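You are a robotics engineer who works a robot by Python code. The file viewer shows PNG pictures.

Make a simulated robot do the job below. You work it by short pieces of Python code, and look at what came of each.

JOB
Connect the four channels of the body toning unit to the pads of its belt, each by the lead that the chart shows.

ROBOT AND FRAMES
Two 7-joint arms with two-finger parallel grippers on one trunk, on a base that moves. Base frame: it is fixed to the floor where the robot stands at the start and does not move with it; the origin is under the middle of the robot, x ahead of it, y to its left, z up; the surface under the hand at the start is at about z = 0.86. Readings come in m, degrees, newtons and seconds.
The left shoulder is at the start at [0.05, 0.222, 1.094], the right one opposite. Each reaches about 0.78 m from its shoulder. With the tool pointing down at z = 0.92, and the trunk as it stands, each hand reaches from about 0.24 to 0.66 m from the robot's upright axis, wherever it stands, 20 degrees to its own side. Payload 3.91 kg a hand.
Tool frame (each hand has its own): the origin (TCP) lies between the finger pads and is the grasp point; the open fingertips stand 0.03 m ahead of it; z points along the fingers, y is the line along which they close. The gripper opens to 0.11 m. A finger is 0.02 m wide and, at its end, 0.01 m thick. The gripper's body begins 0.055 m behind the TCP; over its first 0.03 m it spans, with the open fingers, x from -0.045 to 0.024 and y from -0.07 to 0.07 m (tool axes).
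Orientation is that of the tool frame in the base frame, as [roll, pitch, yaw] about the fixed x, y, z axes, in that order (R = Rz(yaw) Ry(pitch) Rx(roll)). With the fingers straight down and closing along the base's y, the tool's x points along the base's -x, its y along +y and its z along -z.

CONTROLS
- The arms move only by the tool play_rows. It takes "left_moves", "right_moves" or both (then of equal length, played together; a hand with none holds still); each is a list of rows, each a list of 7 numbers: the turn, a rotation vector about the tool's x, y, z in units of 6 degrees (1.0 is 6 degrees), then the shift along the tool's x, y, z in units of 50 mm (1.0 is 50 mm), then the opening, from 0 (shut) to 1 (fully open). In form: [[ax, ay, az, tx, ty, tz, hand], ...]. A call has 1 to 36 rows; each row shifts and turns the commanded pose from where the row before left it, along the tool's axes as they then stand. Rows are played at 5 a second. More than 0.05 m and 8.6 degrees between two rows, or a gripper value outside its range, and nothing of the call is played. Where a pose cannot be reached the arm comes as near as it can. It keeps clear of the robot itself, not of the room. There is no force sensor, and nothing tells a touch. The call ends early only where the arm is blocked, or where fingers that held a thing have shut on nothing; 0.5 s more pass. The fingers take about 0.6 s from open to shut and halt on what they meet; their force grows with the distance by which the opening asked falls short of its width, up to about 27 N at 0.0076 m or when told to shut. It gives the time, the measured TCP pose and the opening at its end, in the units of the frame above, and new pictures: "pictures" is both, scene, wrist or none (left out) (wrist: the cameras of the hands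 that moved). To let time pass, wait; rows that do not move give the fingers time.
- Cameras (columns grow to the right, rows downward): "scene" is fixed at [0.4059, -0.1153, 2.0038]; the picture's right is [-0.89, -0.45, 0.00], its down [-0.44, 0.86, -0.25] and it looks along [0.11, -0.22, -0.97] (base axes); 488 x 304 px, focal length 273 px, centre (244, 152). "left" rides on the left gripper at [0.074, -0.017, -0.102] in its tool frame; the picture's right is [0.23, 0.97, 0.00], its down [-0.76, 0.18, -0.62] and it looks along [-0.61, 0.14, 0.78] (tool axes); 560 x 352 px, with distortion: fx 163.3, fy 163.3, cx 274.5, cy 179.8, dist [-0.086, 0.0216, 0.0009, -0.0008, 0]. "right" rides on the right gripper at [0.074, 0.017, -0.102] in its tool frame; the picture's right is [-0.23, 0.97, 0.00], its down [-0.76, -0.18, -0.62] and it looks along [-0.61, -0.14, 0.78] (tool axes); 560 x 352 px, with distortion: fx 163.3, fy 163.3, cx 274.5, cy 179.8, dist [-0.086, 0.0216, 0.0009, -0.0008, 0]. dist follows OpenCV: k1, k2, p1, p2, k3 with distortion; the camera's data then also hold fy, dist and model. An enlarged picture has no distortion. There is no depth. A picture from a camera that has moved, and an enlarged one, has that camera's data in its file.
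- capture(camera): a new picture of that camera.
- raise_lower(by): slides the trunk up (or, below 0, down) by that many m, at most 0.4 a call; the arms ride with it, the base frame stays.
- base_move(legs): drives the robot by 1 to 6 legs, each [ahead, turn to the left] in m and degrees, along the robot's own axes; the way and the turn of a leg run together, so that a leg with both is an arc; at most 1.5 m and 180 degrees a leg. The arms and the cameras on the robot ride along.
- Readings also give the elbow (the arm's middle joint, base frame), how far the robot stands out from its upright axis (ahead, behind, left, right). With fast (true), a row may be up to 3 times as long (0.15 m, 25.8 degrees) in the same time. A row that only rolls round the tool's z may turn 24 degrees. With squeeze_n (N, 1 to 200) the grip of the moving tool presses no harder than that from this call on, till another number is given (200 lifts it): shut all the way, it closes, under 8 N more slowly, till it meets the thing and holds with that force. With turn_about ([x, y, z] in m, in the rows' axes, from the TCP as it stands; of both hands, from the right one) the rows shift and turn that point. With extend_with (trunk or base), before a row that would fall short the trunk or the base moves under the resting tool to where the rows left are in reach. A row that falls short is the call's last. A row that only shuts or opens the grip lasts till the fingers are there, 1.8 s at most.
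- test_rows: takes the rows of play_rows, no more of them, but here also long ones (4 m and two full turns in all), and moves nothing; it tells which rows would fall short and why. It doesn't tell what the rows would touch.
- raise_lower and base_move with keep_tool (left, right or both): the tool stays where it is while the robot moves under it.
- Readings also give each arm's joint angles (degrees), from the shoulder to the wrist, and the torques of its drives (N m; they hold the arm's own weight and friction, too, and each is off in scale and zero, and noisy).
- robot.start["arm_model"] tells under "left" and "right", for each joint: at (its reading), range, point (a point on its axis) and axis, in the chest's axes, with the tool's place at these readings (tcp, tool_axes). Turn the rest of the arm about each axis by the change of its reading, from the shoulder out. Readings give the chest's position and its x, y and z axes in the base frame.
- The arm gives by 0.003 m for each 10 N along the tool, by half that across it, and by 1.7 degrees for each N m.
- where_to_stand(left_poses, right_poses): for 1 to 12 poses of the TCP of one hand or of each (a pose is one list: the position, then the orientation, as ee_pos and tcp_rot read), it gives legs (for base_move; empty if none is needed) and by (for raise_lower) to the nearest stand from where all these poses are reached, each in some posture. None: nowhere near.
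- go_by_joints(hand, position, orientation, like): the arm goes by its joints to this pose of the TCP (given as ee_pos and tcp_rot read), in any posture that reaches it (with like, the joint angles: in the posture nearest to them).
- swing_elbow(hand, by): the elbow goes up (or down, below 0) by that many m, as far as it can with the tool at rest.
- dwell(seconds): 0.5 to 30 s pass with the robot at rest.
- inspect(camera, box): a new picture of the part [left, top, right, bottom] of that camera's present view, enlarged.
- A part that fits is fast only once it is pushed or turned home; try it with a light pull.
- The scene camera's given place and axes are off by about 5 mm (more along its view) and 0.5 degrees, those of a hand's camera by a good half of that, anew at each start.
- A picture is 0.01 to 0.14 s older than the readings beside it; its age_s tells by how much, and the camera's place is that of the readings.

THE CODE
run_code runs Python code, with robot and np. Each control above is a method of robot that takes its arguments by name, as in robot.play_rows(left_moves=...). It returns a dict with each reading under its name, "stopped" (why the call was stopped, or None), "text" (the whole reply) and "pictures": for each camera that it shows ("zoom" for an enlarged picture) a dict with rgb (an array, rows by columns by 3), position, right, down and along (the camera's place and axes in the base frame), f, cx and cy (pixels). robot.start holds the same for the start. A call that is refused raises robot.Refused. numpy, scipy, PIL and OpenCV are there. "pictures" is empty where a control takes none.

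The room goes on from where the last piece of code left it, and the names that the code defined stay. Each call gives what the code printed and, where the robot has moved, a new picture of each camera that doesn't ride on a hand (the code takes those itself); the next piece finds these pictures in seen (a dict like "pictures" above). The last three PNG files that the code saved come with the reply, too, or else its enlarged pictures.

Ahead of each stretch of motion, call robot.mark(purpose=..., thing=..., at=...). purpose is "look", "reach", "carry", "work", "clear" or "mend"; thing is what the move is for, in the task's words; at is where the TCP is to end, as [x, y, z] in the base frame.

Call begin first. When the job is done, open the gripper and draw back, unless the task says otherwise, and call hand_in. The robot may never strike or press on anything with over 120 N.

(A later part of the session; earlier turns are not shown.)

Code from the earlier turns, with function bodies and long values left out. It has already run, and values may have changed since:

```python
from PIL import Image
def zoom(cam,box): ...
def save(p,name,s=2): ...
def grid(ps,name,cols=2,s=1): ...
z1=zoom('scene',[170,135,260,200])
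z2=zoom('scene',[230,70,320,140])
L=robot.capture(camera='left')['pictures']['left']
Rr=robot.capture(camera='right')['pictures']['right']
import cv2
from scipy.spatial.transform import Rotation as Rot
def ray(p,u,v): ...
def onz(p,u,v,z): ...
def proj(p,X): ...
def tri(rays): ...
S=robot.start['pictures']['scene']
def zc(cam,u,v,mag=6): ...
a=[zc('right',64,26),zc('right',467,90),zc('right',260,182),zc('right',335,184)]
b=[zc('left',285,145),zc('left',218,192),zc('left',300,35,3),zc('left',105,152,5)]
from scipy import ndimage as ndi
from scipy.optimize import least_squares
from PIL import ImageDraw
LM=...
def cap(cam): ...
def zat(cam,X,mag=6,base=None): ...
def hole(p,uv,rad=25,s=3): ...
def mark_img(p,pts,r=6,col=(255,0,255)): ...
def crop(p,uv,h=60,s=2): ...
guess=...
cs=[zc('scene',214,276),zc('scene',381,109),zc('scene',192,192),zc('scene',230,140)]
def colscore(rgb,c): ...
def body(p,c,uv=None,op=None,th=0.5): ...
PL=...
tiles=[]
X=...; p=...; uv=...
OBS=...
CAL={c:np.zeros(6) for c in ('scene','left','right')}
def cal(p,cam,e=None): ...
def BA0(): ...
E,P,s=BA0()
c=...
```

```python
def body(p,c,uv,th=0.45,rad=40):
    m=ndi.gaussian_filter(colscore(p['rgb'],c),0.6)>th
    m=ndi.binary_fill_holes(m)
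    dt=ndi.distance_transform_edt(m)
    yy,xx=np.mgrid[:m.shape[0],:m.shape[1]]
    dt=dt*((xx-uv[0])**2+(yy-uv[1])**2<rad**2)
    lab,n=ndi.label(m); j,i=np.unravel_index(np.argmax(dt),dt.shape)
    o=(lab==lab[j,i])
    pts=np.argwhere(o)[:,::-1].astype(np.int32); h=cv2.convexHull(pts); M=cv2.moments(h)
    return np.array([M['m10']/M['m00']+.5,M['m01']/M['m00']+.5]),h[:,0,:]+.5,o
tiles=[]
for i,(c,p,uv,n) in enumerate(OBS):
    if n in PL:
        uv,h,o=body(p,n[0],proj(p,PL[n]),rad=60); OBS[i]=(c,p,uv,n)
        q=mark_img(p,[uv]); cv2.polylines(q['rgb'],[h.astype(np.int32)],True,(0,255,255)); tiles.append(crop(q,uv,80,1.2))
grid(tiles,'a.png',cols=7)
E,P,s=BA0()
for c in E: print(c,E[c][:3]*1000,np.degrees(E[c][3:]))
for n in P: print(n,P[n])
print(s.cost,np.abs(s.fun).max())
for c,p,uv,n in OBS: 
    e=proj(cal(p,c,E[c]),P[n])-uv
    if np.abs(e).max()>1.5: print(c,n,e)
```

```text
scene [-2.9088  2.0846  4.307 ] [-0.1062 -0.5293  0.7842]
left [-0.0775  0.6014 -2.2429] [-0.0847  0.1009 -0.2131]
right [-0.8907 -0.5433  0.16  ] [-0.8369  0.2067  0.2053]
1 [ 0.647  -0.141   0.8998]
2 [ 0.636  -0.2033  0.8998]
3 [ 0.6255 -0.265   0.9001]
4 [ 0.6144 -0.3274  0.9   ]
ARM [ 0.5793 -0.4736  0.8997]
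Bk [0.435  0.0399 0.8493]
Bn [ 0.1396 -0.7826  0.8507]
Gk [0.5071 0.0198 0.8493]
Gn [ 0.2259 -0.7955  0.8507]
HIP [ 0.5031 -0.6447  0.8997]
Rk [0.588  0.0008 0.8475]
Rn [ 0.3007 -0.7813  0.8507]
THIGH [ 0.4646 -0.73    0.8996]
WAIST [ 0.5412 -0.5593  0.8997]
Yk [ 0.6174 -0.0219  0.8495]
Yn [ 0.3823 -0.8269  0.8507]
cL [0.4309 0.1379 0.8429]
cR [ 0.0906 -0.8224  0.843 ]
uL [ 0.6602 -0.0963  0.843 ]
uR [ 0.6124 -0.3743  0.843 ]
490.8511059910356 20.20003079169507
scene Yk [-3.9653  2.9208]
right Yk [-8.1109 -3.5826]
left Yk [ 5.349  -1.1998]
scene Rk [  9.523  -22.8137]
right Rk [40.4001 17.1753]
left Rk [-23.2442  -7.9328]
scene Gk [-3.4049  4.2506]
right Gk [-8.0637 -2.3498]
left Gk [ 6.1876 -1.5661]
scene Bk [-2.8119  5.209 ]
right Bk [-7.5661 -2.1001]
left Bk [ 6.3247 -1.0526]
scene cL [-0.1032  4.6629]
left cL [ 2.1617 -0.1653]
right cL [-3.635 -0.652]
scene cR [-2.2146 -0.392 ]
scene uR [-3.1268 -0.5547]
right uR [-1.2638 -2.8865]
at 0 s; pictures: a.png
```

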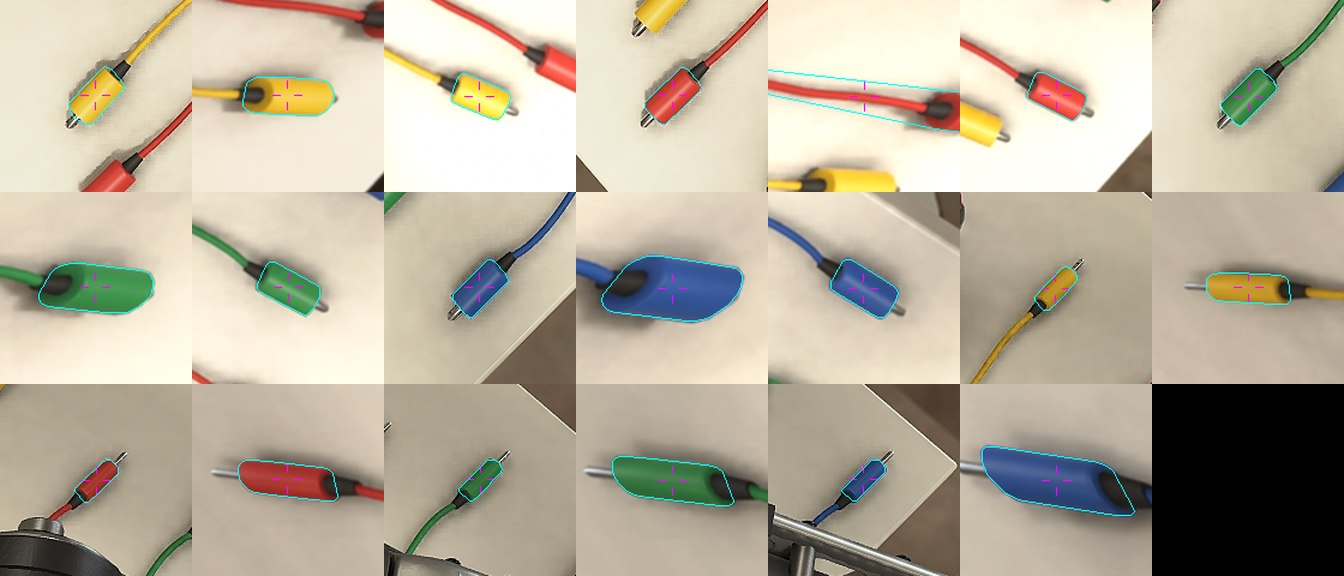

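```python
OBS=[o for o in OBS if not(o[0]=='right' and o[3]=='Rk')]
E,P,s=BA0()
for c in E: print(c,E[c][:3]*1000,np.degrees(E[c][3:]))
for n in P: print(n,P[n])
print(s.cost,np.abs(s.fun).max())
for c,p,uv,n in OBS: 
    e=proj(cal(p,c,E[c]),P[n])-uv
    if np.abs(e).max()>1.5: print(c,n,e)
CAL.update(E)
# unit height
o,d=ray(cal(cs[2],'scene'),312/1.5,(706-456)/1.5)
print('unit top',tri([(o,d),(P['uL'],np.array([0,0,1.]))]))
for g in (('1','4'),('ARM','THIGH'),('cL','cR')):
    d=P[g[0]]-P[g[1]]; print(g,np.linalg.norm(d),np.degrees(np.arctan2(d[1],d[0]))-90)
for c,p,uv,n in OBS:
    if c=='scene' and n in PL:
        _,h,o=body(p,n[0],uv); W=np.array([onz(cal(p,c),*x,P[n][2])[:2] for x in h],np.float32)*1000
        print(n,cv2.minAreaRect(W))
```

```text
scene [-3.4146  0.9809  6.2546] [-0.2784 -0.2647  0.5788]
left [ 0.6323 -1.2078 -2.3502] [ 0.1005  0.0415 -0.1127]
right [-0.7052  1.182  -0.3473] [-0.1005  0.0717  0.0885]
1 [ 0.6414 -0.1413  0.8991]
2 [ 0.6305 -0.2034  0.8991]
3 [ 0.6198 -0.2656  0.8991]
4 [ 0.6088 -0.3277  0.8991]
ARM [ 0.5744 -0.4734  0.8986]
Bk [0.4287 0.0343 0.8571]
Bn [ 0.1355 -0.782   0.8546]
Gk [0.4995 0.0146 0.8571]
Gn [ 0.2218 -0.794   0.8546]
HIP [ 0.4986 -0.6447  0.8985]
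Rk [0.5785 0.0148 0.8571]
Rn [ 0.2963 -0.7791  0.8546]
THIGH [ 0.4607 -0.7301  0.8985]
WAIST [ 0.5366 -0.5591  0.8986]
Yk [ 0.6078 -0.0263  0.8571]
Yn [ 0.3774 -0.8237  0.8546]
cL [0.4254 0.1335 0.8471]
cR [ 0.0863 -0.8222  0.8471]
uL [ 0.6521 -0.0966  0.8471]
uR [ 0.6041 -0.3742  0.8471]
4.880389557773184 1.4470174406839513
unit top (array([ 0.6521, -0.0975,  0.9669]), [np.float64(0.0009324919662139835), np.float64(0.0009324919662140169)])
('1', '4') 0.1891704646643521 -9.91900006359127
('ARM', 'THIGH') 0.28072797864835264 -23.887231118214302
('cL', 'cR') 1.0141183178351243 -19.536811363022238
Yk ((608.0172729492188, -25.858232498168945), (32.81211853027344, 17.892406463623047), 74.42979431152344)
Rk ((578.46728515625, 14.997905731201172), (30.991727828979492, 16.911951065063477), 70.3993148803711)
Gk ((499.2835388183594, 14.508310317993164), (30.66248321533203, 16.32208824157715), 71.07447052001953)
Bk ((428.4197082519531, 34.05430221557617), (30.032991409301758, 15.943260192871094), 70.29698181152344)
Yn ((377.6270446777344, -823.79541015625), (34.70140838623047, 13.185223579406738), 72.26957702636719)
Rn ((296.6319580078125, -778.8341064453125), (33.33614730834961, 12.174337387084961), 70.13008117675781)
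Gn ((221.89637756347656, -794.176513671875), (32.68782043457031, 11.579383850097656), 71.05473327636719)
Bn ((135.90740966796875, -782.1097412109375), (32.52595520019531, 10.825214385986328), 70.31553649902344)
at 0 s; pictures: none, as the robot has not moved
```

```python
AM=robot.start['arm_model']
def fk(h,q,full=False):
    m=AM[h];T=np.eye(4);pts=[]
    for k in range(7):
        ax=np.array(m['axis'][k]);ax/=np.linalg.norm(ax);pt=np.array(m['point'][k])
        pts.append(T[:3,:3]@pt+T[:3,3])
        Rk=Rot.from_rotvec(ax*np.radians(q[k]-m['at'][k])).as_matrix()
        Tk=np.eye(4);Tk[:3,:3]=Rk;Tk[:3,3]=pt-Rk@pt;T=T@Tk
    p=T[:3,:3]@np.array(m['tcp'])+T[:3,3];Rm=T[:3,:3]@np.array(m['tool_axes']).T
    return (p,Rm,pts) if full else (p,Rm)
def Rtool(head,tilt):
    # pin direction (-x of tool, levelled) has this heading; fingers lean forward by tilt
    return (Rot.from_euler('z',head,degrees=True)*Rot.from_euler('y',-tilt,degrees=True)).as_matrix()@np.diag([-1.,1,-1])
def ik(h,p,Rm,q0,w=0.002):
    m=AM[h];lo,hi=np.array(m['range']).T
    def f(q):
        a_,b_=fk(h,q);return np.r_[(a_-p)*1000,np.degrees(Rot.from_matrix(b_@Rm.T).as_rotvec())*2,w*(q-q0)]
    s=least_squares(f,np.clip(q0,lo+.5,hi-.5),bounds=(lo,hi));return s.x,np.linalg.norm(s.fun[:6])
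TH=-19.54;U=np.array([np.cos(np.radians(TH)),np.sin(np.radians(TH)),0]);V=np.array([-U[1],U[0],0])
def hd(a): return np.array([np.cos(np.radians(a)),np.sin(np.radians(a)),0])
def poses(t):
    o={'left':[],'right':[]}
    for c in 'YRGB':
        Rm=Rtool(TH+90,t);o['left'].append((c,P[c+'k']-Rm[:,2]*.023,Rm))
        Rm=Rtool(TH-90,t);o['right'].append((c,P[c+'n']-Rm[:,2]*.025,Rm))
    for n in '1234':
        Rm=Rtool(-9.9,t);o['left'].append((n,P[n]-hd(-9.9)*.018-Rm[:,2]*.023,Rm))
    for n in ['ARM','WAIST','HIP','THIGH']:
        Rm=Rtool(-23.9,t);o['right'].append((n,P[n]-hd(-23.9)*.018-Rm[:,2]*.025,Rm))
    return o
for t in (10,15,20):
  for u0 in (0.02,0.04):
    best=[]
    for v0 in np.arange(-.32,-.1,.01):
        for dh in range(-5,20):
            B=U*u0+V*v0;Rz=Rot.from_euler('z',TH+dh,degrees=True).as_matrix();ds=[]
            for h,ps in poses(t).items():
                sh=B+Rz@np.array([.05,.222 if h=='left' else -.222,0])
                ds+=[np.linalg.norm((p-Rm[:,2]*.19-sh)[:2]) for n,p,Rm in ps]
            best.append((max(ds),v0,dh,np.array(ds)))
    best.sort(key=lambda x:x[0]);print(t,u0,best[0])
ps=poses(15)
def pl(p,Rm): return list(map(float,p))+list(map(float,Rot.from_matrix(Rm).as_euler('xyz',degrees=True)))
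print(robot.where_to_stand(left_poses=[pl(p,Rm) for n,p,Rm in ps['left']],right_poses=[pl(p,Rm) for n,p,Rm in ps['right']])['text'])
f=[zc('left',200,160,4),zc('left',350,190,4),zc('right',200,185,4),zc('right',355,160,4)]
grid(f,'a.png',s=1.3)
```

```text
10 0.02 (np.float64(0.5878188902296756), np.float64(-0.1999999999999999), 3, array([0.5363, 0.5036, 0.4247, 0.3533, 0.5413, 0.5499, 0.5656, 0.5874, 0.5827, 0.4919, 0.4493, 0.3873, 0.5878, 0.5611, 0.5491, 0.5528]))
10 0.04 (np.float64(0.5686948797371375), np.float64(-0.1999999999999999), 3, array([0.5168, 0.4845, 0.4056, 0.3344, 0.5214, 0.5299, 0.5458, 0.568 , 0.5639, 0.4733, 0.4319, 0.3717, 0.5687, 0.5413, 0.5291, 0.5333]))
15 0.02 (np.float64(0.5723827914678408), np.float64(-0.2099999999999999), 4, array([0.5383, 0.5049, 0.4261, 0.3543, 0.528 , 0.5358, 0.5509, 0.5724, 0.5706, 0.4791, 0.4333, 0.3683, 0.5699, 0.5408, 0.5268, 0.5292]))
15 0.04 (np.float64(0.5529441839601144), np.float64(-0.2099999999999999), 4, array([0.5187, 0.4857, 0.4068, 0.3352, 0.5081, 0.5158, 0.5311, 0.5529, 0.5515, 0.4601, 0.4155, 0.352 , 0.5509, 0.5211, 0.5068, 0.5096]))
20 0.02 (np.float64(0.5573236303422188), np.float64(-0.22999999999999993), 5, array([0.5425, 0.5092, 0.4303, 0.3585, 0.5166, 0.5222, 0.5356, 0.5556, 0.5573, 0.4651, 0.415 , 0.3456, 0.5563, 0.5232, 0.5053, 0.5044]))
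20 0.04 (np.float64(0.5378928478789948), np.float64(-0.22999999999999993), 5, array([0.5229, 0.4899, 0.4111, 0.3395, 0.4968, 0.5022, 0.5157, 0.536 , 0.5379, 0.4457, 0.3965, 0.3284, 0.5377, 0.5036, 0.4853, 0.4846]))
legs: [[0.0, -90.0], [0.225, 0.0], [0.0, 75.0]]
by: 0.0
at 0 s; pictures: scene, a.png
```

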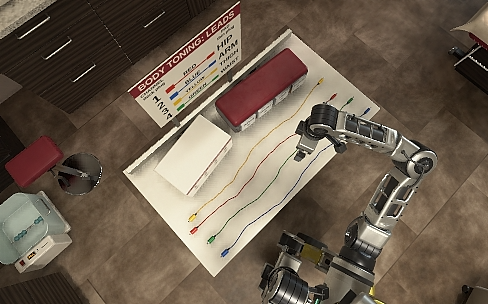

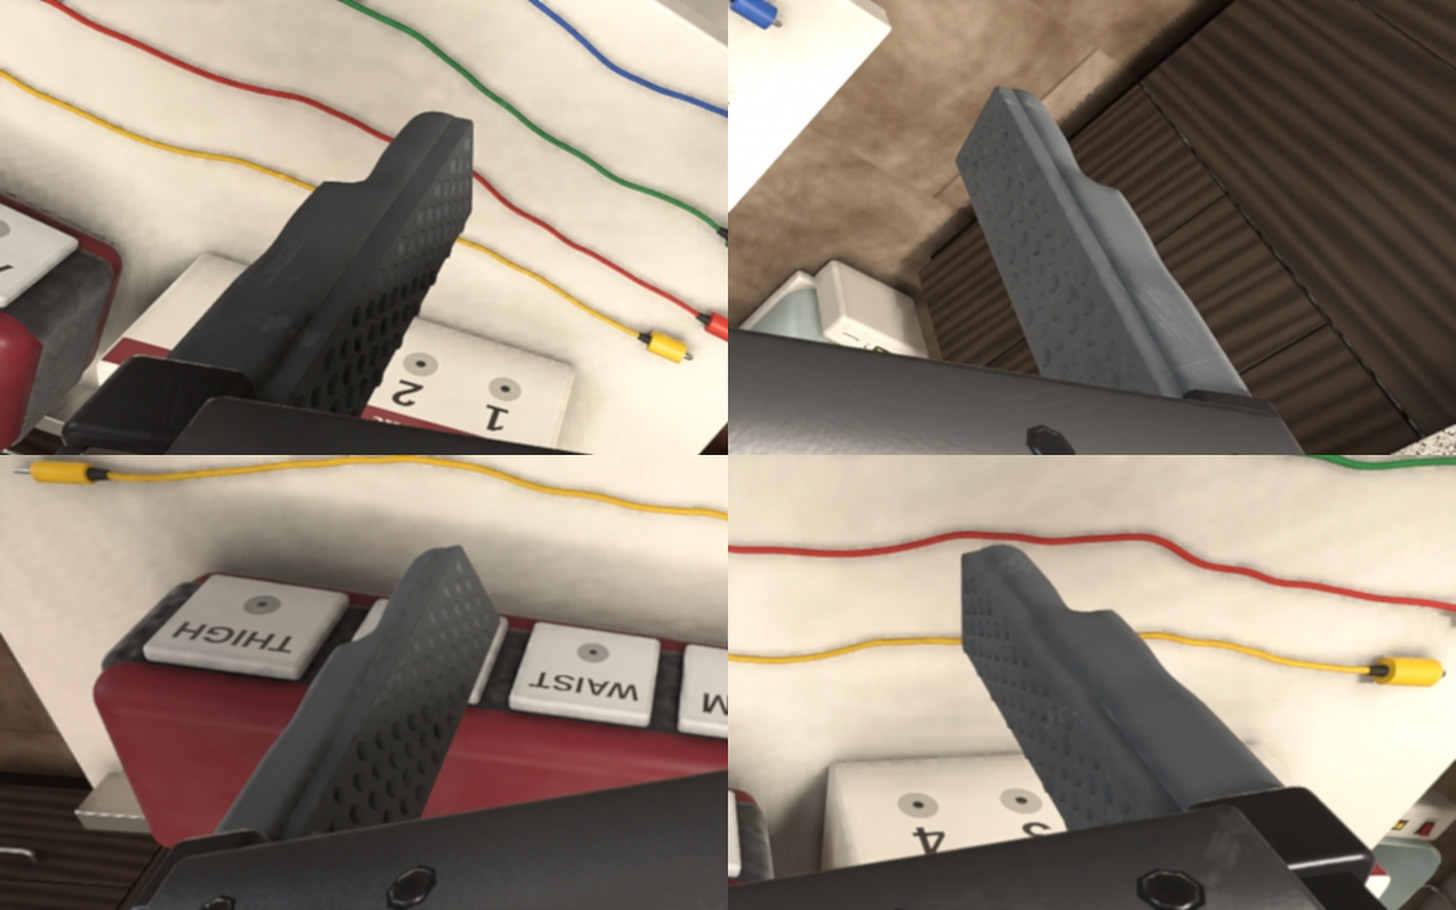

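```python
def pose_of(r,h): return np.array(r[h+'_ee_pos'],float),Rot.from_euler('xyz',r[h+'_tcp_rot'],degrees=True).as_matrix()
FC=[('left',f[0],(472,121),-1),('left',f[0],(472,208),-1),('left',f[1],(1000-728,87),1),('left',f[1],(956-728,160),1),
    ('right',f[2],(461,545-455),-1),('right',f[2],(500,618-455),-1),('right',f[3],(962-728,554-455),1),('right',f[3],(962-728,643-455),1)]
for h,p,uv,sg in FC:
    tp,tR=pose_of(robot.start,h)
    for q in (p,cal(p,h)):
        o,d=ray(q,uv[0]/1.3,uv[1]/1.3);o=tR.T@(o-tp);d=tR.T@d
        print(h,sg,(o+d*(sg*.055-o[1])/d[1])*1000,end='  ')
    print()
B=U*.05+V*-.212+np.array([0,0,1.094]);Rz=Rot.from_euler('z',-15.5,degrees=True).as_matrix()
for h in ('left','right'):
    for q0 in ([AM[h]['at']]+([[90,25,-80,60,-80,80,-60],[90,25,-80,60,100,-80,100]] if h=='left' else [[90,25,80,60,80,80,60],[90,25,80,60,-100,-80,-60],[90,25,-80,60,100,-80,0],[90,25,-80,60,-80,80,100]])):
        print(h,q0);q=np.array(q0,float)
        for n,p,Rm in poses(13)[h][::-1]:
            q,e=ik(h,Rz.T@(p-B),Rz.T@Rm,q);print('  ',n,np.round(q),round(e,2),fk(h,q,True)[2][3])
```

```text
left -1 [ -0.3513 -55.      41.6478]  left -1 [  2.1698 -55.      40.87  ]  
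left -1 [-20.5581 -55.      42.6832]  left -1 [-18.1643 -55.      42.09  ]  
left 1 [ 8.8681 55.     23.1475]  left 1 [11.7474 55.     22.1411]  
left 1 [-9.8934 55.     24.4459]  left 1 [-6.9567 55.     23.4058]  
right -1 [ 10.4256 -55.      31.4234]  right -1 [ 10.2638 -55.      29.12  ]  
right -1 [ -7.5408 -55.      31.5557]  right -1 [ -7.5231 -55.      29.198 ]  
right 1 [ 7.9326 55.     37.0614]  right 1 [ 5.9158 55.     38.2868]  
right 1 [-10.997   55.      37.3992]  right 1 [-13.3658  55.      38.617 ]  
left [130.91, 2.96, -69.44, 77.98, -50.34, 115.17, -87.91]
   4 [  96.    6. -102.   49.  -87.   77. -131.] 0.0 [0.3466 0.2329 0.0295]
   3 [  98.   17. -103.   60.  -88.   76. -132.] 0.0 [0.338  0.2918 0.0343]
   2 [  98.   27. -103.   66.  -88.   75. -135.] 0.0 [0.3216 0.3402 0.0357]
   1 [  99.   35. -103.   69.  -88.   75. -141.] 0.0 [0.3013 0.3791 0.0345]
   B [ 100.   74. -107.  119. -101.   91.  -48.] 0.0 [0.1504 0.5028 0.0111]
   G [  98.   62. -106.  102.  -99.   88.  -54.] 0.0 [0.2046 0.4768 0.0161]
   R [  96.   51. -105.   78.  -97.   86.  -67.] 0.0 [0.2505 0.4425 0.0146]
   Y [  94.   41. -104.   66.  -95.   86.  -68.] 0.0 [0.2865 0.4035 0.0119]
left [90, 25, -80, 60, -80, 80, -60]
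   4 [  93.    6.  -94.   49.  -95.   80. -131.] 0.0 [0.3476 0.2349 0.0155]
   3 [  94.   18.  -95.   60.  -95.   80. -132.] 0.0 [0.3389 0.2943 0.0172]
   2 [  94.   28.  -95.   66.  -95.   79. -135.] 0.0 [0.3223 0.3428 0.0172]
   1 [  94.   36.  -95.   69.  -94.   79. -141.] 0.0 [0.3016 0.3815 0.0161]
   B [  92.   74.  -98.  119. -103.   93.  -49.] 0.0 [ 0.1492  0.5035 -0.0001]
   G [  91.   63.  -97.  102. -101.   92.  -55.] 0.0 [0.2031 0.4782 0.0007]
   R [  91.   52.  -96.   78. -100.   89.  -67.] 0.0 [ 0.2492  0.4442 -0.0004]
   Y [  90.   42.  -96.   66. -100.   89.  -69.] 0.0 [ 0.2854  0.4053 -0.0023]
left [90, 25, -80, 60, 100, -80, 100]
   4 [ 93.   6. -94.  49.  85. -81.  49.] 0.0 [0.3476 0.2349 0.015 ]
   3 [ 94.  18. -94.  60.  85. -80.  48.] 0.0 [0.3389 0.2943 0.0165]
   2 [ 94.  28. -94.  66.  85. -80.  45.] 0.0 [0.3223 0.3428 0.0165]
   1 [ 94.  36. -94.  69.  86. -79.  39.] 0.0 [0.3017 0.3815 0.0154]
   B [ 91.  74. -97. 119.  77. -93. 131.] 0.0 [ 0.1492  0.5035 -0.0005]
   G [ 91.  63. -97. 102.  79. -92. 125.] 0.0 [0.2031 0.4782 0.0002]
   R [ 90.  52. -96.  78.  79. -89. 113.] 0.0 [ 0.2491  0.4442 -0.001 ]
   Y [ 90.  42. -96.  66.  80. -89. 111.] 0.0 [ 0.2854  0.4054 -0.0028]
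right [-1.64, 124.58, 21.27, 90.44, 126.22, -105.5, 12.73]
   THIGH [-59. 144.  30.  69. 126. -55.  21.] 0.0 [ 0.2696 -0.389   0.1137]
   HIP [-66. 147.  48.  71. 111. -60.  38.] 2.78 [ 0.2909 -0.3717  0.0927]
   WAIST [-66. 147.  53.  83. 102. -49.  53.] 35.13 [ 0.2909 -0.3709  0.0941]
   ARM [-66. 147.  55.  91.  95. -35.  63.] 79.27 [ 0.2908 -0.3706  0.0946]
   B [-66.  81.  63. 115.  73. -93. 111.] 0.0 [ 0.0269 -0.5189 -0.0203]
   G [-66. 100.  57.  99.  81. -85. 114.] 0.0 [ 0.1184 -0.5119  0.0185]
   R [-66. 118.  50.  87.  90. -78. 116.] 0.0 [ 0.1939 -0.4786  0.0501]
   Y [-66. 147.  17.  54. 133. -62.  92.] 1.85 [ 0.2886 -0.3795  0.0853]
right [90, 25, 80, 60, 80, 80, 60]
   THIGH [ 94. -18.  94.  69.  94.  79. 137.] 0.0 [ 0.3383 -0.1477  0.0181]
   HIP [112. -23. 128.  69.  66.  60. 151.] 0.0 [ 0.3142 -0.1203  0.0936]
   WAIST [116. -23. 147.  61.  46.  57. 172.] 4.51 [ 0.3065 -0.1159  0.1091]
   ARM [110. -23. 147.  44.  51.  66. 172.] 29.7 [ 0.3174 -0.1159  0.0787]
   B [ 97. -13. 103. 115.  90.  64. 172.] 0.41 [ 0.3425 -0.1746  0.0336]
   G [107. -12. 114. 107.  90.  54. 172.] 23.6 [ 0.3346 -0.1765  0.0765]
   R [117. -11. 129. 104.  90.  37. 172.] 40.94 [ 0.3195 -0.181   0.121 ]
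   Y [115.  -2. 137.  88.  90.  27. 172.] 60.54 [ 0.3256 -0.2259  0.1141]
right [90, 25, 80, 60, -100, -80, -60]
   THIGH [ 93. -18.  93.  68. -85. -80. -42.] 0.0 [ 0.3384 -0.1476  0.0147]
   HIP [ 112.  -23.  128.   69. -114.  -60.  -29.] 0.0 [ 0.3143 -0.1203  0.0936]
   WAIST [ 116.  -23.  147.   61. -134.  -57.   -8.] 4.52 [ 0.3065 -0.1159  0.109 ]
   ARM [ 105.  -23.  147.   31. -144.  -73.   14.] 14.61 [ 0.3232 -0.1159  0.055 ]
   B [ 122.   -2.  124.  115. -112.  -37.   -1.] 0.0 [ 0.3075 -0.2286  0.1504]
   G [ 114.   -7.  123.   99. -118.  -46.   19.] 0.0 [ 0.3255 -0.201   0.1125]
   R [ 109.  -12.  122.   87. -121.  -53.   34.] 0.0 [ 0.332  -0.1787  0.087 ]
   Y [  99.    0.  118.   52. -126.  -66.   51.] 0.0 [ 0.3453 -0.2402  0.038 ]
right [90, 25, -80, 60, 100, -80, 0]
   THIGH [ 90.  49. -88.  69.  83. -81.  28.] 0.0 [ 0.2606 -0.4334  0.0021]
   HIP [ 91.  39. -88.  69.  82. -82.  40.] 0.0 [ 0.2945 -0.3931  0.0036]
   WAIST [ 91.  26. -89.  64.  81. -83.  47.] 0.0 [ 0.327  -0.3326  0.0052]
   ARM [ 91.   9. -89.  49.  80. -83.  49.] 0.0 [ 0.347  -0.2491  0.0063]
   B [ 87.  98. -94. 115.  76. -89. 112.] 0.0 [ 0.0285 -0.5197 -0.0002]
   G [ 88.  81. -93.  99.  77. -90. 113.] 0.0 [ 0.1157 -0.5131 -0.0036]
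   R [ 88.  67. -93.  87.  78. -91. 114.] 0.0 [ 0.1857 -0.4877 -0.006 ]
   Y [ 88.  48. -92.  52.  78. -88.  99.] 0.0 [ 0.2643 -0.4294 -0.0097]
right [90, 25, -80, 60, -80, 80, 100]
   THIGH [ 114.   35. -147.   52.  -36.   65.  172.] 35.2 [ 0.2844 -0.3851  0.0864]
   HIP [ 113.   26. -147.   52.  -28.   64.  172.] 48.62 [ 0.3076 -0.3428  0.0897]
   WAIST [ 110.   15. -147.   48.  -21.   63.  172.] 59.05 [ 0.3279 -0.2896  0.0848]
   ARM [  92.   -9. -147.    2.  -25.   86.  172.] 61.25 [ 0.3422 -0.1625 -0.0046]
   B [  79.   55. -147.    7.  -15.  115.  172.] 173.59 [ 0.2243 -0.4589 -0.0506]
   G [  83.   44. -147.    2.  -21.  114.  172.] 161.11 [ 0.2683 -0.4205 -0.0446]
   R [  85.   37. -147.    2.  -18.  106.  172.] 162.55 [ 0.2909 -0.3936 -0.0396]
   Y [  85.   37. -147.    2.   -7.   85.  172.] 146.8 [ 0.292  -0.392  -0.0394]
at 0 s; pictures: none, as the robot has not moved
```

```python
robot.mark(purpose='reach',thing='yellow lead',at=[0.197,-0.712,1.167])
r=robot.base_move(legs=[[0,-96.0],[0.217,0],[0,80.8]])
print(r['text']); ST=r
L=cap('left');Rr=cap('right');grid([L,Rr],'a.png',s=1.3)
```

```text
clock: 9.1
left_ee_pos: [0.2308, -0.3238, 1.2386]
left_tcp_rot: [-179.9, 0.0, 164.1]
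left_finger_gap: 0.1098
left_joint angles: [130.9, 2.9, -69.4, 78.0, -50.4, 115.2, -87.9]
left_joint torques: [9.41, 3.02, 3.86, -2.67, -0.03, 0.01, -0.03]
left_elbow: [0.2967, -0.0751, 1.2947]
right_ee_pos: [0.1901, -0.7106, 1.168]
right_tcp_rot: [-179.9, 0.0, 164.1]
right_finger_gap: 0.1101
right_joint angles: [-1.8, 124.7, 21.4, 90.3, 126.3, -105.5, 12.6]
right_joint torques: [6.66, 8.72, 4.18, -3.14, -0.09, -0.04, -0.05]
right_elbow: [-0.0837, -0.6794, 1.2699]
trunk travel left (down, up): [-0.336, 0.147]
robot x, y, heading: [-0.0232, -0.2138, -15.6]
stands out: [0.391, 0.293, 0.293, 0.53]
chest position: [-0.0265, -0.2095, 1.0927]
chest axes: [[0.9611, -0.2762, -0.0001], [0.2762, 0.9611, -0.0002], [0.0002, 0.0002, 1.0]]
at 9 s; pictures: scene, a.png
```

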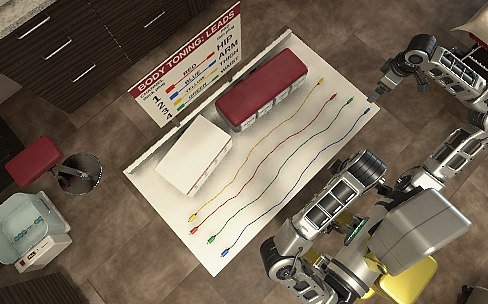

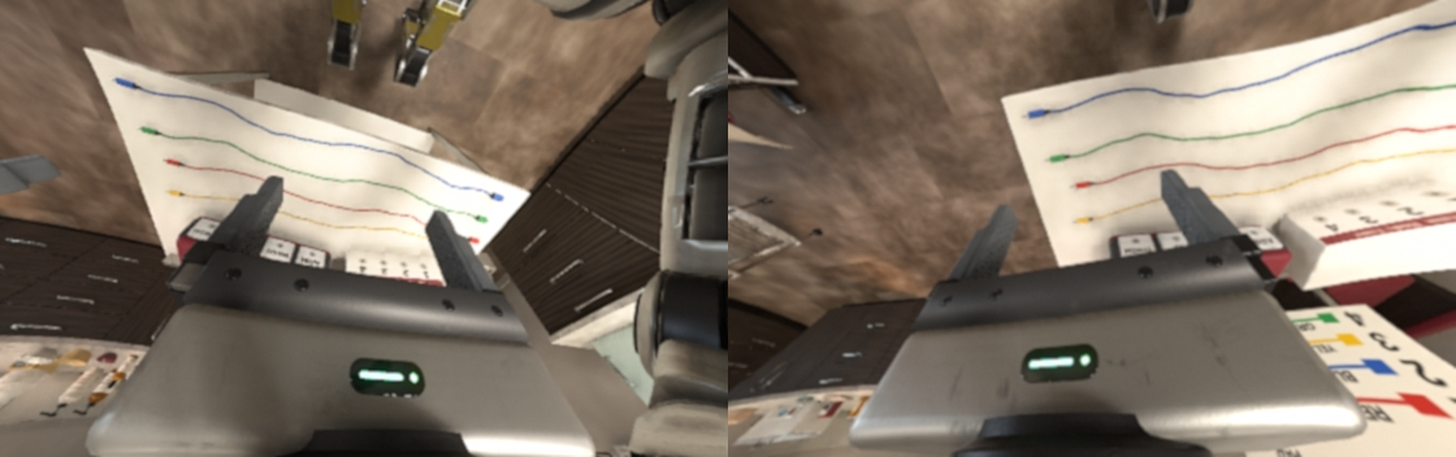

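```python
SOCK=['1','2','3','4','ARM','WAIST','HIP','THIGH']
OB=[dict(cam=c,p=p,uv=uv,n=n,view=0,sig=0.7 if n in SOCK else 1.5) for c,p,uv,n in OBS]
FOB=[]
for k,(h,p,uv,sg) in enumerate(FC):
    FOB.append(dict(cam=h,p=p,uv=np.array(uv)/1.3,sy=sg,sx=1 if k%2==0 else -1,gap=0.11,pose=pose_of(robot.start,h)))
VIEW=[1]
def look(cam,X,mag=6,bp=None):
    bp=bp or cap(cam); q=cal(bp,cam)
    if (X-q['position'])@q['along']<0.02: return None
    u,v=proj(q,X); H,W=bp['rgb'].shape[:2]
    if not(3<u<W-3 and 3<v<H-3): return None
    return zc(cam,u,v,mag)
def observe(cam,names):
    bp=cap(cam);out=[];tiles=[]
    for n in names:
        p=look(cam,P[n],bp=bp)
        if p is None: continue
        q=cal(p,cam);e=proj(q,P[n]);sc=p['f']/((P[n]-q['position'])@q['along'])
        if not(0<e[0]<p['rgb'].shape[1] and 0<e[1]<p['rgb'].shape[0]): continue
        try:
            if n in SOCK:
                uv=hole(p,e,max(8,sc*.006),max(1.5,sc*(.0016 if len(n)==1 else .0011)));m=mark_img(p,[uv],r=max(6,sc*.004));sig=.7
            else:
                uv,h,o=body(p,n[0],e,rad=max(20,sc*.01));m=mark_img(p,[uv]);cv2.polylines(m['rgb'],[h.astype(np.int32)],True,(0,255,255));sig=max(1.5,sc*.0005)
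        except Exception as ex: print(n,ex);continue
        hh=int(max(30,sc*(.02 if n in SOCK else .03)));t=crop(m,uv,hh,90/hh);cv2.putText(t['rgb'],cam[0]+':'+n,(3,14),0,.5,(0,0,255));tiles.append(t)
        out.append(dict(cam=cam,p=p,uv=uv,n=n,view=VIEW[0],sig=sig));print(cam,n,np.round((uv-e)/sc*1000,1))
    return out,tiles
o1,t1=observe('left',['1','2','3','4','ARM','WAIST','THIGH','Bk','Gk','Bn','Gn','Rn','Yn'])
o2,t2=observe('right',['1','2','3','4','ARM','HIP','THIGH','Bn','Gn','Rn','Yn'])
grid(t1+t2,'a.png',cols=8)
```

```text
left 1 [2.6 1. ]
left 2 [2.8 0.9]
left 3 [3.1 0.9]
left 4 [2.9 1.3]
left ARM [3.6 1.3]
left WAIST [3.6 1.6]
left THIGH [3.8 1.9]
left Bk [2.7 1.7]
left Gk [2.6 1.2]
left Bn [2.4 2.3]
left Gn [3.  2.4]
left Rn [3.3 1.9]
left Yn [3.6 1.8]
right 1 [4.5 1.3]
right 2 [4.4 1.2]
right 3 [4.2 0.9]
right 4 [4.2 1. ]
right ARM [4.8 0.9]
right HIP [4.8 0.6]
right THIGH [4.8 0.7]
right Bn [5.  0.3]
right Gn [5.  0.3]
right Rn [5.3 0.2]
right Yn [4.6 0.3]
at 9 s; pictures: a.png
```

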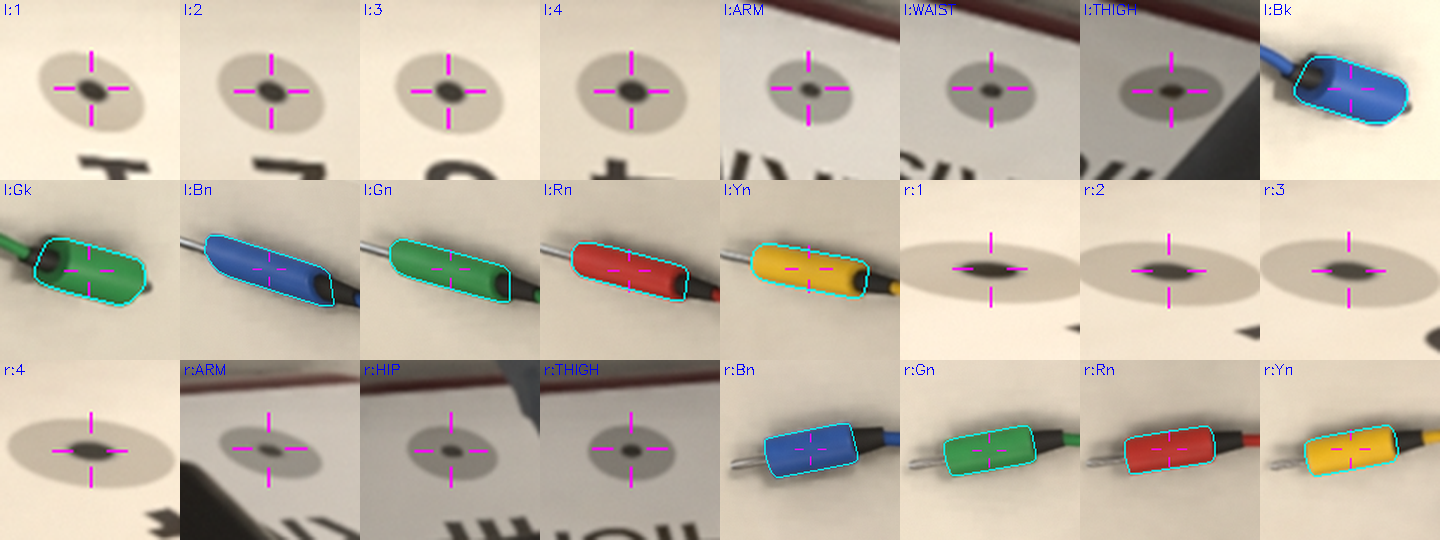

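```python
OB+=o1+o2
CAMS=['scene','left','right']
def prep(o):
    if 'Rm' not in o:
        p=o['p'];Rm=np.array([p['right'],p['down'],p['along']]).T;U_,_,Vt=np.linalg.svd(Rm);o['Rm']=U_@Vt
        d=np.array([(o['uv'][0]-p['cx'])/p['f'],(o['uv'][1]-p['cy'])/p['f'],1]);o['d']=d/np.linalg.norm(d)
    return o
FING=np.array([.009,.030]);VE={}
def BA(verbose=True,sp=0.0004,sr=0.1,odo=1.0):
    global FING
    obs=[prep(o) for o in OB];fo=[prep(o) for o in FOB]
    names=sorted({o['n'] for o in obs});views=sorted({(o['cam'],o['view']) for o in obs})
    al=obs+fo
    ci=np.array([CAMS.index(o['cam']) for o in al]);ni=np.array([names.index(o['n']) for o in obs]);vi=np.array([views.index((o['cam'],o['view'])) for o in obs])
    Rm=np.array([o['Rm'] for o in al]);pos=np.array([o['p']['position'] for o in al]);d=np.array([o['d'] for o in al]);sg=np.array([o.get('sig',2.0)/o['p']['f'] for o in al])
    old=np.array([o['view']==0 for o in obs]);N=len(names);NV=len(views);ix={n:i for i,n in enumerate(names)}
    def un(x): return x[:18].reshape(3,6),x[18:18+3*N].reshape(N,3),x[18+3*N:18+3*N+6*NV].reshape(NV,6),x[-5:-2],x[-2:]
    def f(x,raw=False):
        E,X,W,od,fg=un(x)
        Y=X[ni].copy();Y[old]=Y[old]+np.array([od[0],od[1],0])+np.cross([0,0,od[2]],Y[old])
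        YF=np.array([o['pose'][0]+o['pose'][1]@np.array([o['sx']*fg[0],o['sy']*o['gap']/2,fg[1]]) for o in fo])
        Y=np.einsum('nji,nj->ni',Rm,np.r_[Y,YF]-pos)
        e=E[ci].copy();e[:len(obs)]+=W[vi]
        Y=Rot.from_rotvec(-e[:,3:]).apply(Y-e[:,:3]);ds=np.linalg.norm(Y,axis=1)[:,None]
        if raw: return (Y/ds-d)*ds
        r=[((Y/ds-d)/sg[:,None]).ravel()]
        r+=[(E/np.array([[.004,.004,.007]+[.008]*3,[.0025]*3+[.0045]*3,[.0025]*3+[.0045]*3])).ravel(),(W/np.array([sp]*3+[np.radians(sr)]*3)).ravel(),od/np.array([.003,.003,.004])/odo,(fg-[.0095,.030])/[.001,.001]]
        for g in (SOCK[:4],SOCK[4:]):
            Q=X[[ix[n] for n in g]];r+=[(Q[:,2]-Q[:,2].mean())/.0001,(Q[:-2]-2*Q[1:-1]+Q[2:]).ravel()/.0002]
        for g in (['Yk','Rk','Gk','Bk'],['Yn','Rn','Gn','Bn'],['cL','cR','uL','uR']):
            z=X[[ix[n] for n in g],2];r+=[(z-z.mean())/.0002]
        r+=[[(X[ix['Yk'],2]-X[ix['cL'],2]-.008)/.001,(X[ix['Yk'],2]-X[ix['Yn'],2]-.0025)/.0005]]
        return np.concatenate(r)
    x0=np.r_[np.concatenate([CAL[c] for c in CAMS]),np.concatenate([P[n] for n in names]),np.zeros(6*NV+3),FING]
    s=least_squares(f,x0,x_scale=.001,loss='soft_l1',f_scale=2.0)
    E,X,W,od,fg=un(s.x);sd=np.sqrt(np.diag(np.linalg.inv(s.jac.T@s.jac)));sE,sX,_,_,sf=un(sd)
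    for i,c in enumerate(CAMS): CAL[c]=E[i].copy()
    for i,n in enumerate(names): P[n]=X[i].copy()
    for i,v in enumerate(views): VE[v]=W[i].copy()
    FING=fg.copy()
    res=np.linalg.norm(f(s.x,True),axis=1)*1000
    print('cost',round(s.cost,1),'n',len(al),'odo',od*[1e3,1e3,57.3],'finger',fg*1e3,sf*1e3,'view rms',np.sqrt((W[:,:3]**2).mean())*1e3,np.degrees(np.sqrt((W[:,3:]**2).mean())))
    print('big',[(o['cam'],o.get('view'),o.get('n'),round(float(e),1)) for o,e in zip(al,res) if e>0.8 and o.get('n') not in ('cL','cR','uL','uR')])
    for i,c in enumerate(CAMS): print(c,np.round(E[i,:3]*1e3,2),np.round(np.degrees(E[i,3:]),2),'sd',np.round(sE[i,:3]*1e3,2),np.round(np.degrees(sE[i,3:]),2))
    if verbose:
        for i,n in enumerate(names):
            if verbose is True or n in verbose: print(n,X[i],np.round(sX[i]*1e3,1))
    for g in (('1','4'),('ARM','THIGH')):
        dd=P[g[0]]-P[g[1]]; print(g,round(np.linalg.norm(dd),4),round(np.degrees(np.arctan2(dd[1],dd[0]))-90,2))
BA()
```

```text
cost 10.7 n 78 odo [-0.6549  0.2015  0.0131] finger [ 9.1747 30.1562] [0.2178 0.9081] view rms 0.03617867346986924 0.025842336857008714
big []
scene [-1.78  0.97 16.38] [-0.33 -0.16  0.49] sd [2.92 3.12 2.43] [0.18 0.18 0.17]
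left [-2.24 -3.81 -2.3 ] [-0.12  0.01 -0.17] sd [0.46 0.75 0.94] [0.15 0.12 0.11]
right [ 0.82  2.06 -2.02] [-0.03  0.09  0.02] sd [0.4  0.75 0.95] [0.16 0.11 0.11]
1 [ 0.6356 -0.1438  0.9062] [2.  1.6 1.7]
2 [ 0.625  -0.2049  0.9062] [1.9 1.4 1.7]
3 [ 0.6143 -0.2661  0.9062] [1.9 1.3 1.7]
4 [ 0.6037 -0.3273  0.9062] [1.8 1.2 1.7]
ARM [ 0.5698 -0.4707  0.9058] [1.7 1.  1.7]
Bk [0.426  0.0289 0.8649] [1.9 1.9 1.8]
Bn [ 0.138  -0.775   0.8625] [1.2 1.2 1.8]
Gk [0.4957 0.0096 0.8649] [2.  1.9 1.8]
Gn [ 0.223  -0.7867  0.8625] [1.2 1.2 1.8]
HIP [ 0.4954 -0.6393  0.9058] [1.5 0.9 1.7]
Rk [0.5736 0.0098 0.8649] [2.3 2.  1.8]
Rn [ 0.2963 -0.7717  0.8625] [1.3 1.2 1.8]
THIGH [ 0.4582 -0.7235  0.9058] [1.5 1.  1.7]
WAIST [ 0.5326 -0.555   0.9058] [1.6 0.9 1.7]
Yk [ 0.6025 -0.0306  0.8649] [2.3 1.9 1.8]
Yn [ 0.3761 -0.8158  0.8625] [1.6 1.4 1.8]
cL [0.4225 0.1261 0.8562] [2.1 2.2 2. ]
cR [ 0.0895 -0.8139  0.8562] [1.6 1.9 2. ]
uL [ 0.6455 -0.0997  0.8562] [2.5 1.9 2. ]
uR [ 0.5984 -0.3729  0.8562] [2.1 1.4 2. ]
('1', '4') 0.1863 -9.87
('ARM', 'THIGH') 0.2764 -23.82
at 9 s; pictures: none, as the robot has not moved
```

```python
from scipy.spatial.transform import Slerp
from scipy.interpolate import PchipInterpolator
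TILT=14.0
def rows_from(p,Rm,traj):
    rows=[]
    for q,Rq,g in traj:
        rows.append([float(x) for x in np.r_[np.degrees(Rot.from_matrix(Rm.T@Rq).as_rotvec())/6,Rm.T@(q-p)/.05,g]]);p,Rm=q,Rq
    return rows
def ease(s): return s*s*(3-2*s)
def line(p0,R0,p1,R1,g0,g1,n,es=ease):
    sl=Slerp([0,1],Rot.from_matrix([R0,R1]))
    return [(p0+(p1-p0)*s,sl(s).as_matrix(),g0+(g1-g0)*s) for s in np.clip(es(np.arange(1,n+1)/n),0,1)]
ZG={'left':0.0205,'right':0.0232}   # plug axis along tool z
GO={'left':0.036/.11,'right':0.034/.11}
def grasp_pose(h,c,head=None,back=0.003):
    head=(TH+90 if h=='left' else TH-90) if head is None else head
    Rm=Rtool(head,TILT);X=P[c+('k' if h=='left' else 'n')]
    return X-hd(head)*back-Rm[:,2]*ZG[h],Rm
PRE={}
for h in ('left','right'):
    p1,R1=grasp_pose(h,'Y');p1=p1-R1[:,2]*.05;PRE[h]=(p1,R1)
    p0,R0=pose_of(ST,h)
    rows=rows_from(p0,R0,line(p0,R0,p1,R1,1,GO[h],18))
    print(h,p1,robot.test_rows(**{h+'_moves':rows})['text'])
```

```text
left [ 0.5958 -0.0495  0.9333] every row is in reach
right [ 0.383  -0.7963  0.9335] every row is in reach
at 9 s; pictures: scene
```

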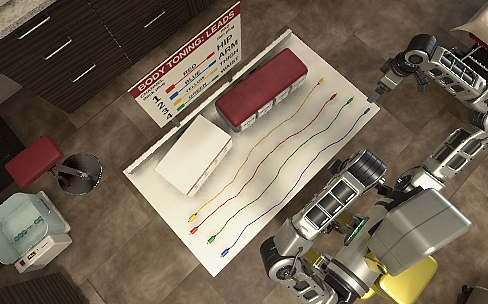

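```python
tp,tR=pose_of(ST,'left');q=cal(L,'left')
im=cv2.resize(L['rgb'],None,fx=2.5,fy=2.5,interpolation=cv2.INTER_CUBIC)
def drawl(im,q,A,B_,s,col):
    pts=np.array([proj(q,A+(B_-A)*t)*s for t in np.linspace(0,1,20)]);cv2.polylines(im,[np.round(pts-.5).astype(np.int32)],False,col,1,cv2.LINE_AA)
def boxdraw(im,q,tp,tR,s):
    for z in (-.055,-.085,-.10):
        c=[tp+tR@np.array([x,y,z]) for x,y in ((.024,-.07),(.024,.07),(-.045,.07),(-.045,-.07))]
        for k in range(4): drawl(im,q,c[k],c[(k+1)%4],s,(255,0,255) if z>-.06 else (0,255,255))
boxdraw(im,q,tp,tR,2.5);Image.fromarray(im).save('a.png')
tp2,tR2=pose_of(ST,'right');p=look('scene',tp2-tR2[:,2]*.07,5);im=cv2.resize(p['rgb'],None,fx=2.5,fy=2.5,interpolation=cv2.INTER_CUBIC)
boxdraw(im,cal(p,'scene'),tp2,tR2,2.5);Image.fromarray(im).save('b.png')
for n in ('Yk','uL','1','THIGH','Yn'): print(n,P[n]@U,P[n]@V)
o,d=ray(cal(cs[2],'scene'),312/1.5,(706-456)/1.5);print('unit top',tri([(o,d),(P['uL'],np.array([0,0,1.]))]))
```

```text
Yk 0.5779928183064345 0.17267280813661165
uL 0.6417183881810627 0.12190940421937567
1 0.6471017288915161 0.07710944482051316
THIGH 0.6737886892021174 -0.5285982686083298
Yn 0.627312309165956 -0.6430488240517025
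unit top (array([ 0.6456, -0.1007,  0.9728]), [np.float64(0.0009170879654153294), np.float64(0.0009170879654153269)])
at 9 s; pictures: a.png, b.png
```

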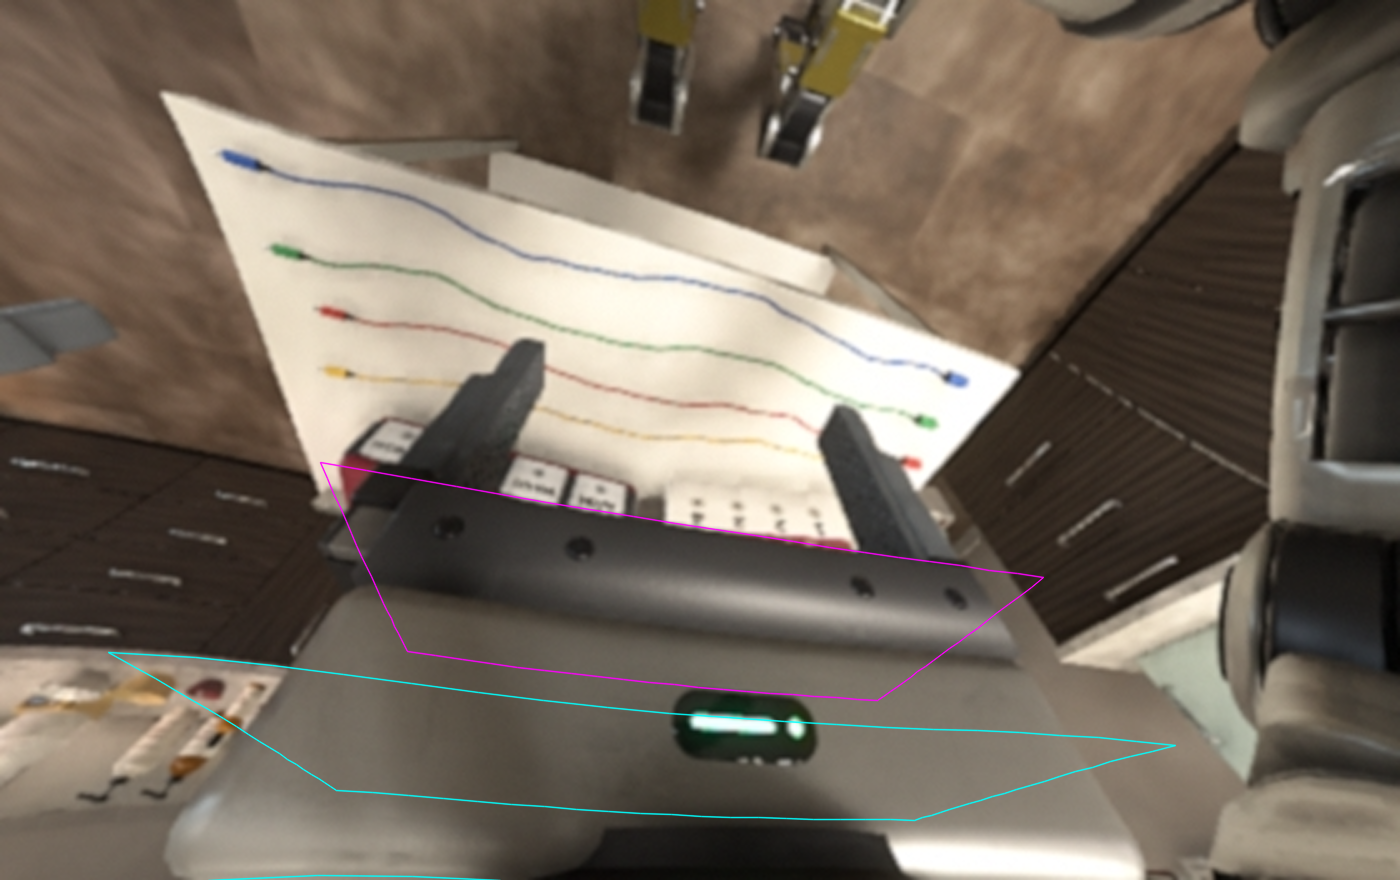

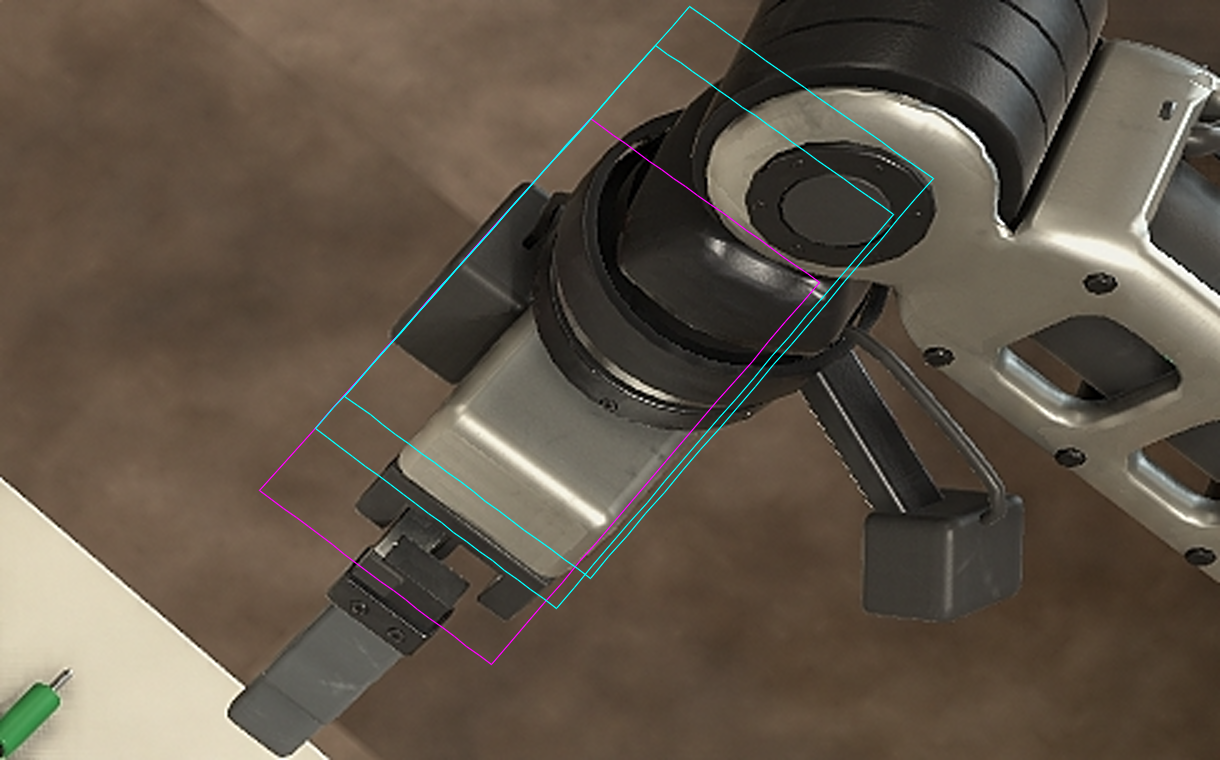

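```python
nb=hd(-23.82);lb=hd(-23.82+90);ez=np.array([0,0,1.])
def over(cam,X,mag,lines,s=2):
    p=look(cam,X,mag);im=cv2.resize(p['rgb'],None,fx=s,fy=s,interpolation=cv2.INTER_CUBIC)
    for A,B_,col in lines: drawl(im,cal(p,cam),A,B_,s,col)
    return {'rgb':im}
T=P['THIGH'];ls=[]
for dz in (-.05,.05,.06,.07,.08): ls.append((T+nb*.012-lb*.06+ez*dz,T+nb*.012+lb*.336+ez*dz,(0,255,255)))
for dl in (-.05,-.06,.326,.336): ls.append((T+nb*.012+lb*dl-ez*.05,T+nb*.012+lb*dl+ez*.08,(0,255,0)))
for dz in (.06,.07,.08):
    ls.append((T+nb*.012+lb*.326+ez*dz,T+nb*.14+lb*.326+ez*dz,(255,0,255)));ls.append((T+nb*.012-lb*.05+ez*dz,T+nb*.14-lb*.05+ez*dz,(255,0,255)))
grid([over('scene',T+nb*.03,6,ls,1.4),over('scene',P['ARM']+nb*.03,6,ls,1.4),over('left',T,6,ls,1.3),over('right',P['ARM'],5,ls,1.3)],'a.png')
```

```text
at 9 s; pictures: a.png
```

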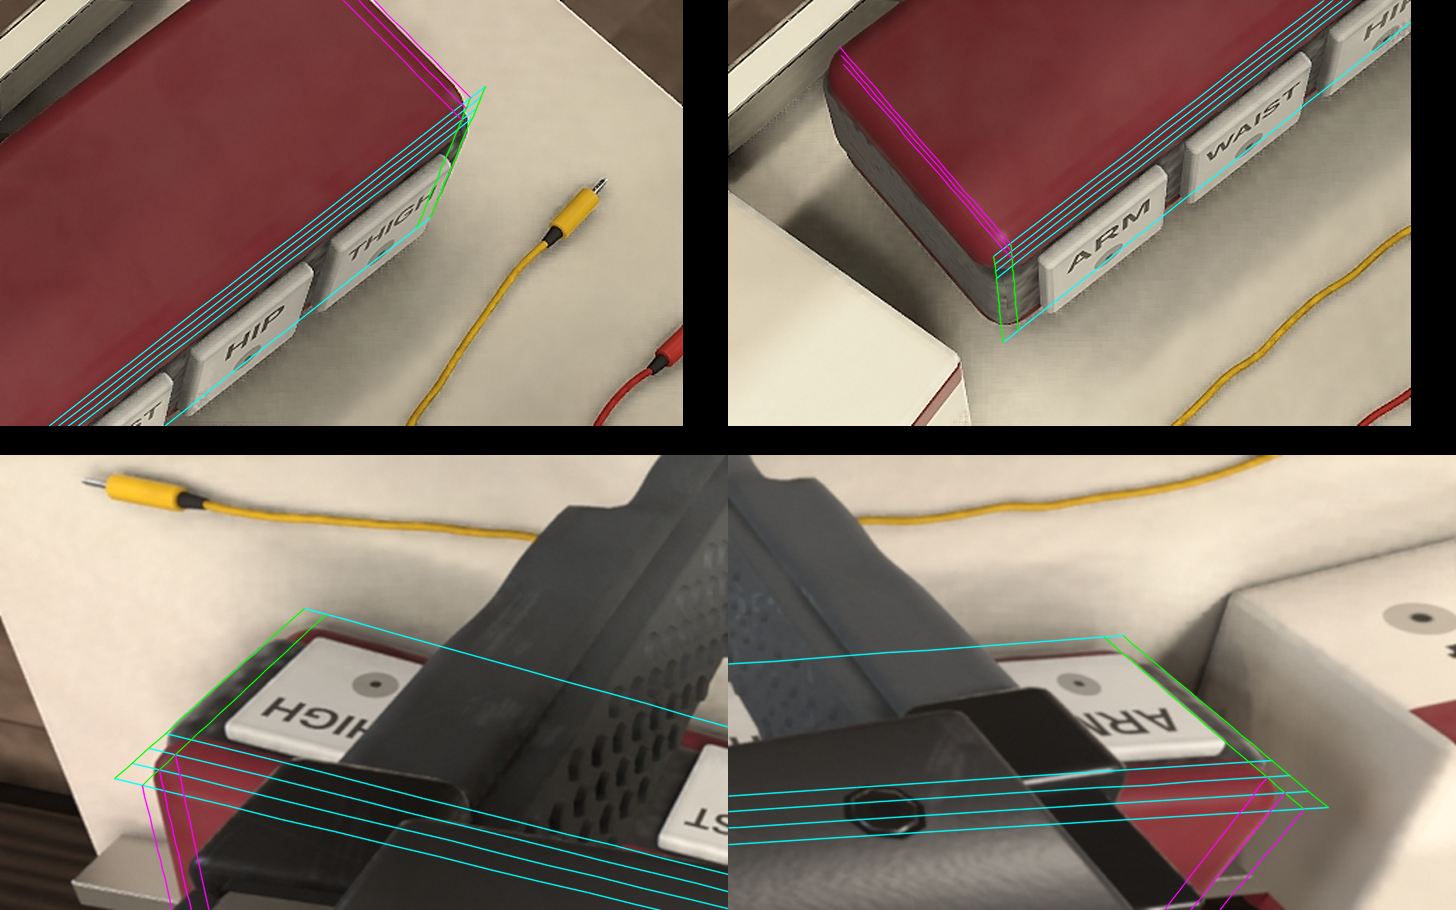

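```python
TILT=10.0;ZG={'left':0.025,'right':0.027}
HEAD={'left':-9.87,'right':-23.82}
TGT={'Y':('3','THIGH'),'R':('1','HIP'),'G':('4','WAIST'),'B':('2','ARM')}
def sock_pose(h,n,gap=0.0):
    Rm=Rtool(HEAD[h],TILT);return P[n]-hd(HEAD[h])*(.018+gap)-Rm[:,2]*ZG[h],Rm
for h in ('left','right'):
    p1,R1=grasp_pose(h,'Y');p1=p1+ez*.045;PRE[h]=(p1,R1)
    p0,R0=pose_of(ST,h)
    for order in ('YRG','YB'):
        tr=line(p0,R0,p1,R1,1,GO[h],20)
        for c in order: tr+=[(*grasp_pose(h,c),GO[h]),(*sock_pose(h,TGT[c][h=='right']),GO[h])]
        print(h,order,robot.test_rows(**{h+'_moves':rows_from(p0,R0,tr)})['text'])
```

```text
left YRG every row is in reach
left YB every row is in reach
right YRG right hand would fall short: row 24, 26 (row 24: joint 1, 2 at its end (1 is at the shoulder); short by 0.021 m and 7.0 degrees; another posture of the arm reaches the last pose; with extend_with the robot looks for a place from which the rows are in reach)
right YB right hand would fall short: row 24 (row 24: joint 1, 2 at its end (1 is at the shoulder); short by 0.159 m and 26.0 degrees; another posture of the arm reaches the last pose; with extend_with the robot looks for a place from which the rows are in reach)
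at 9 s; pictures: scene
```

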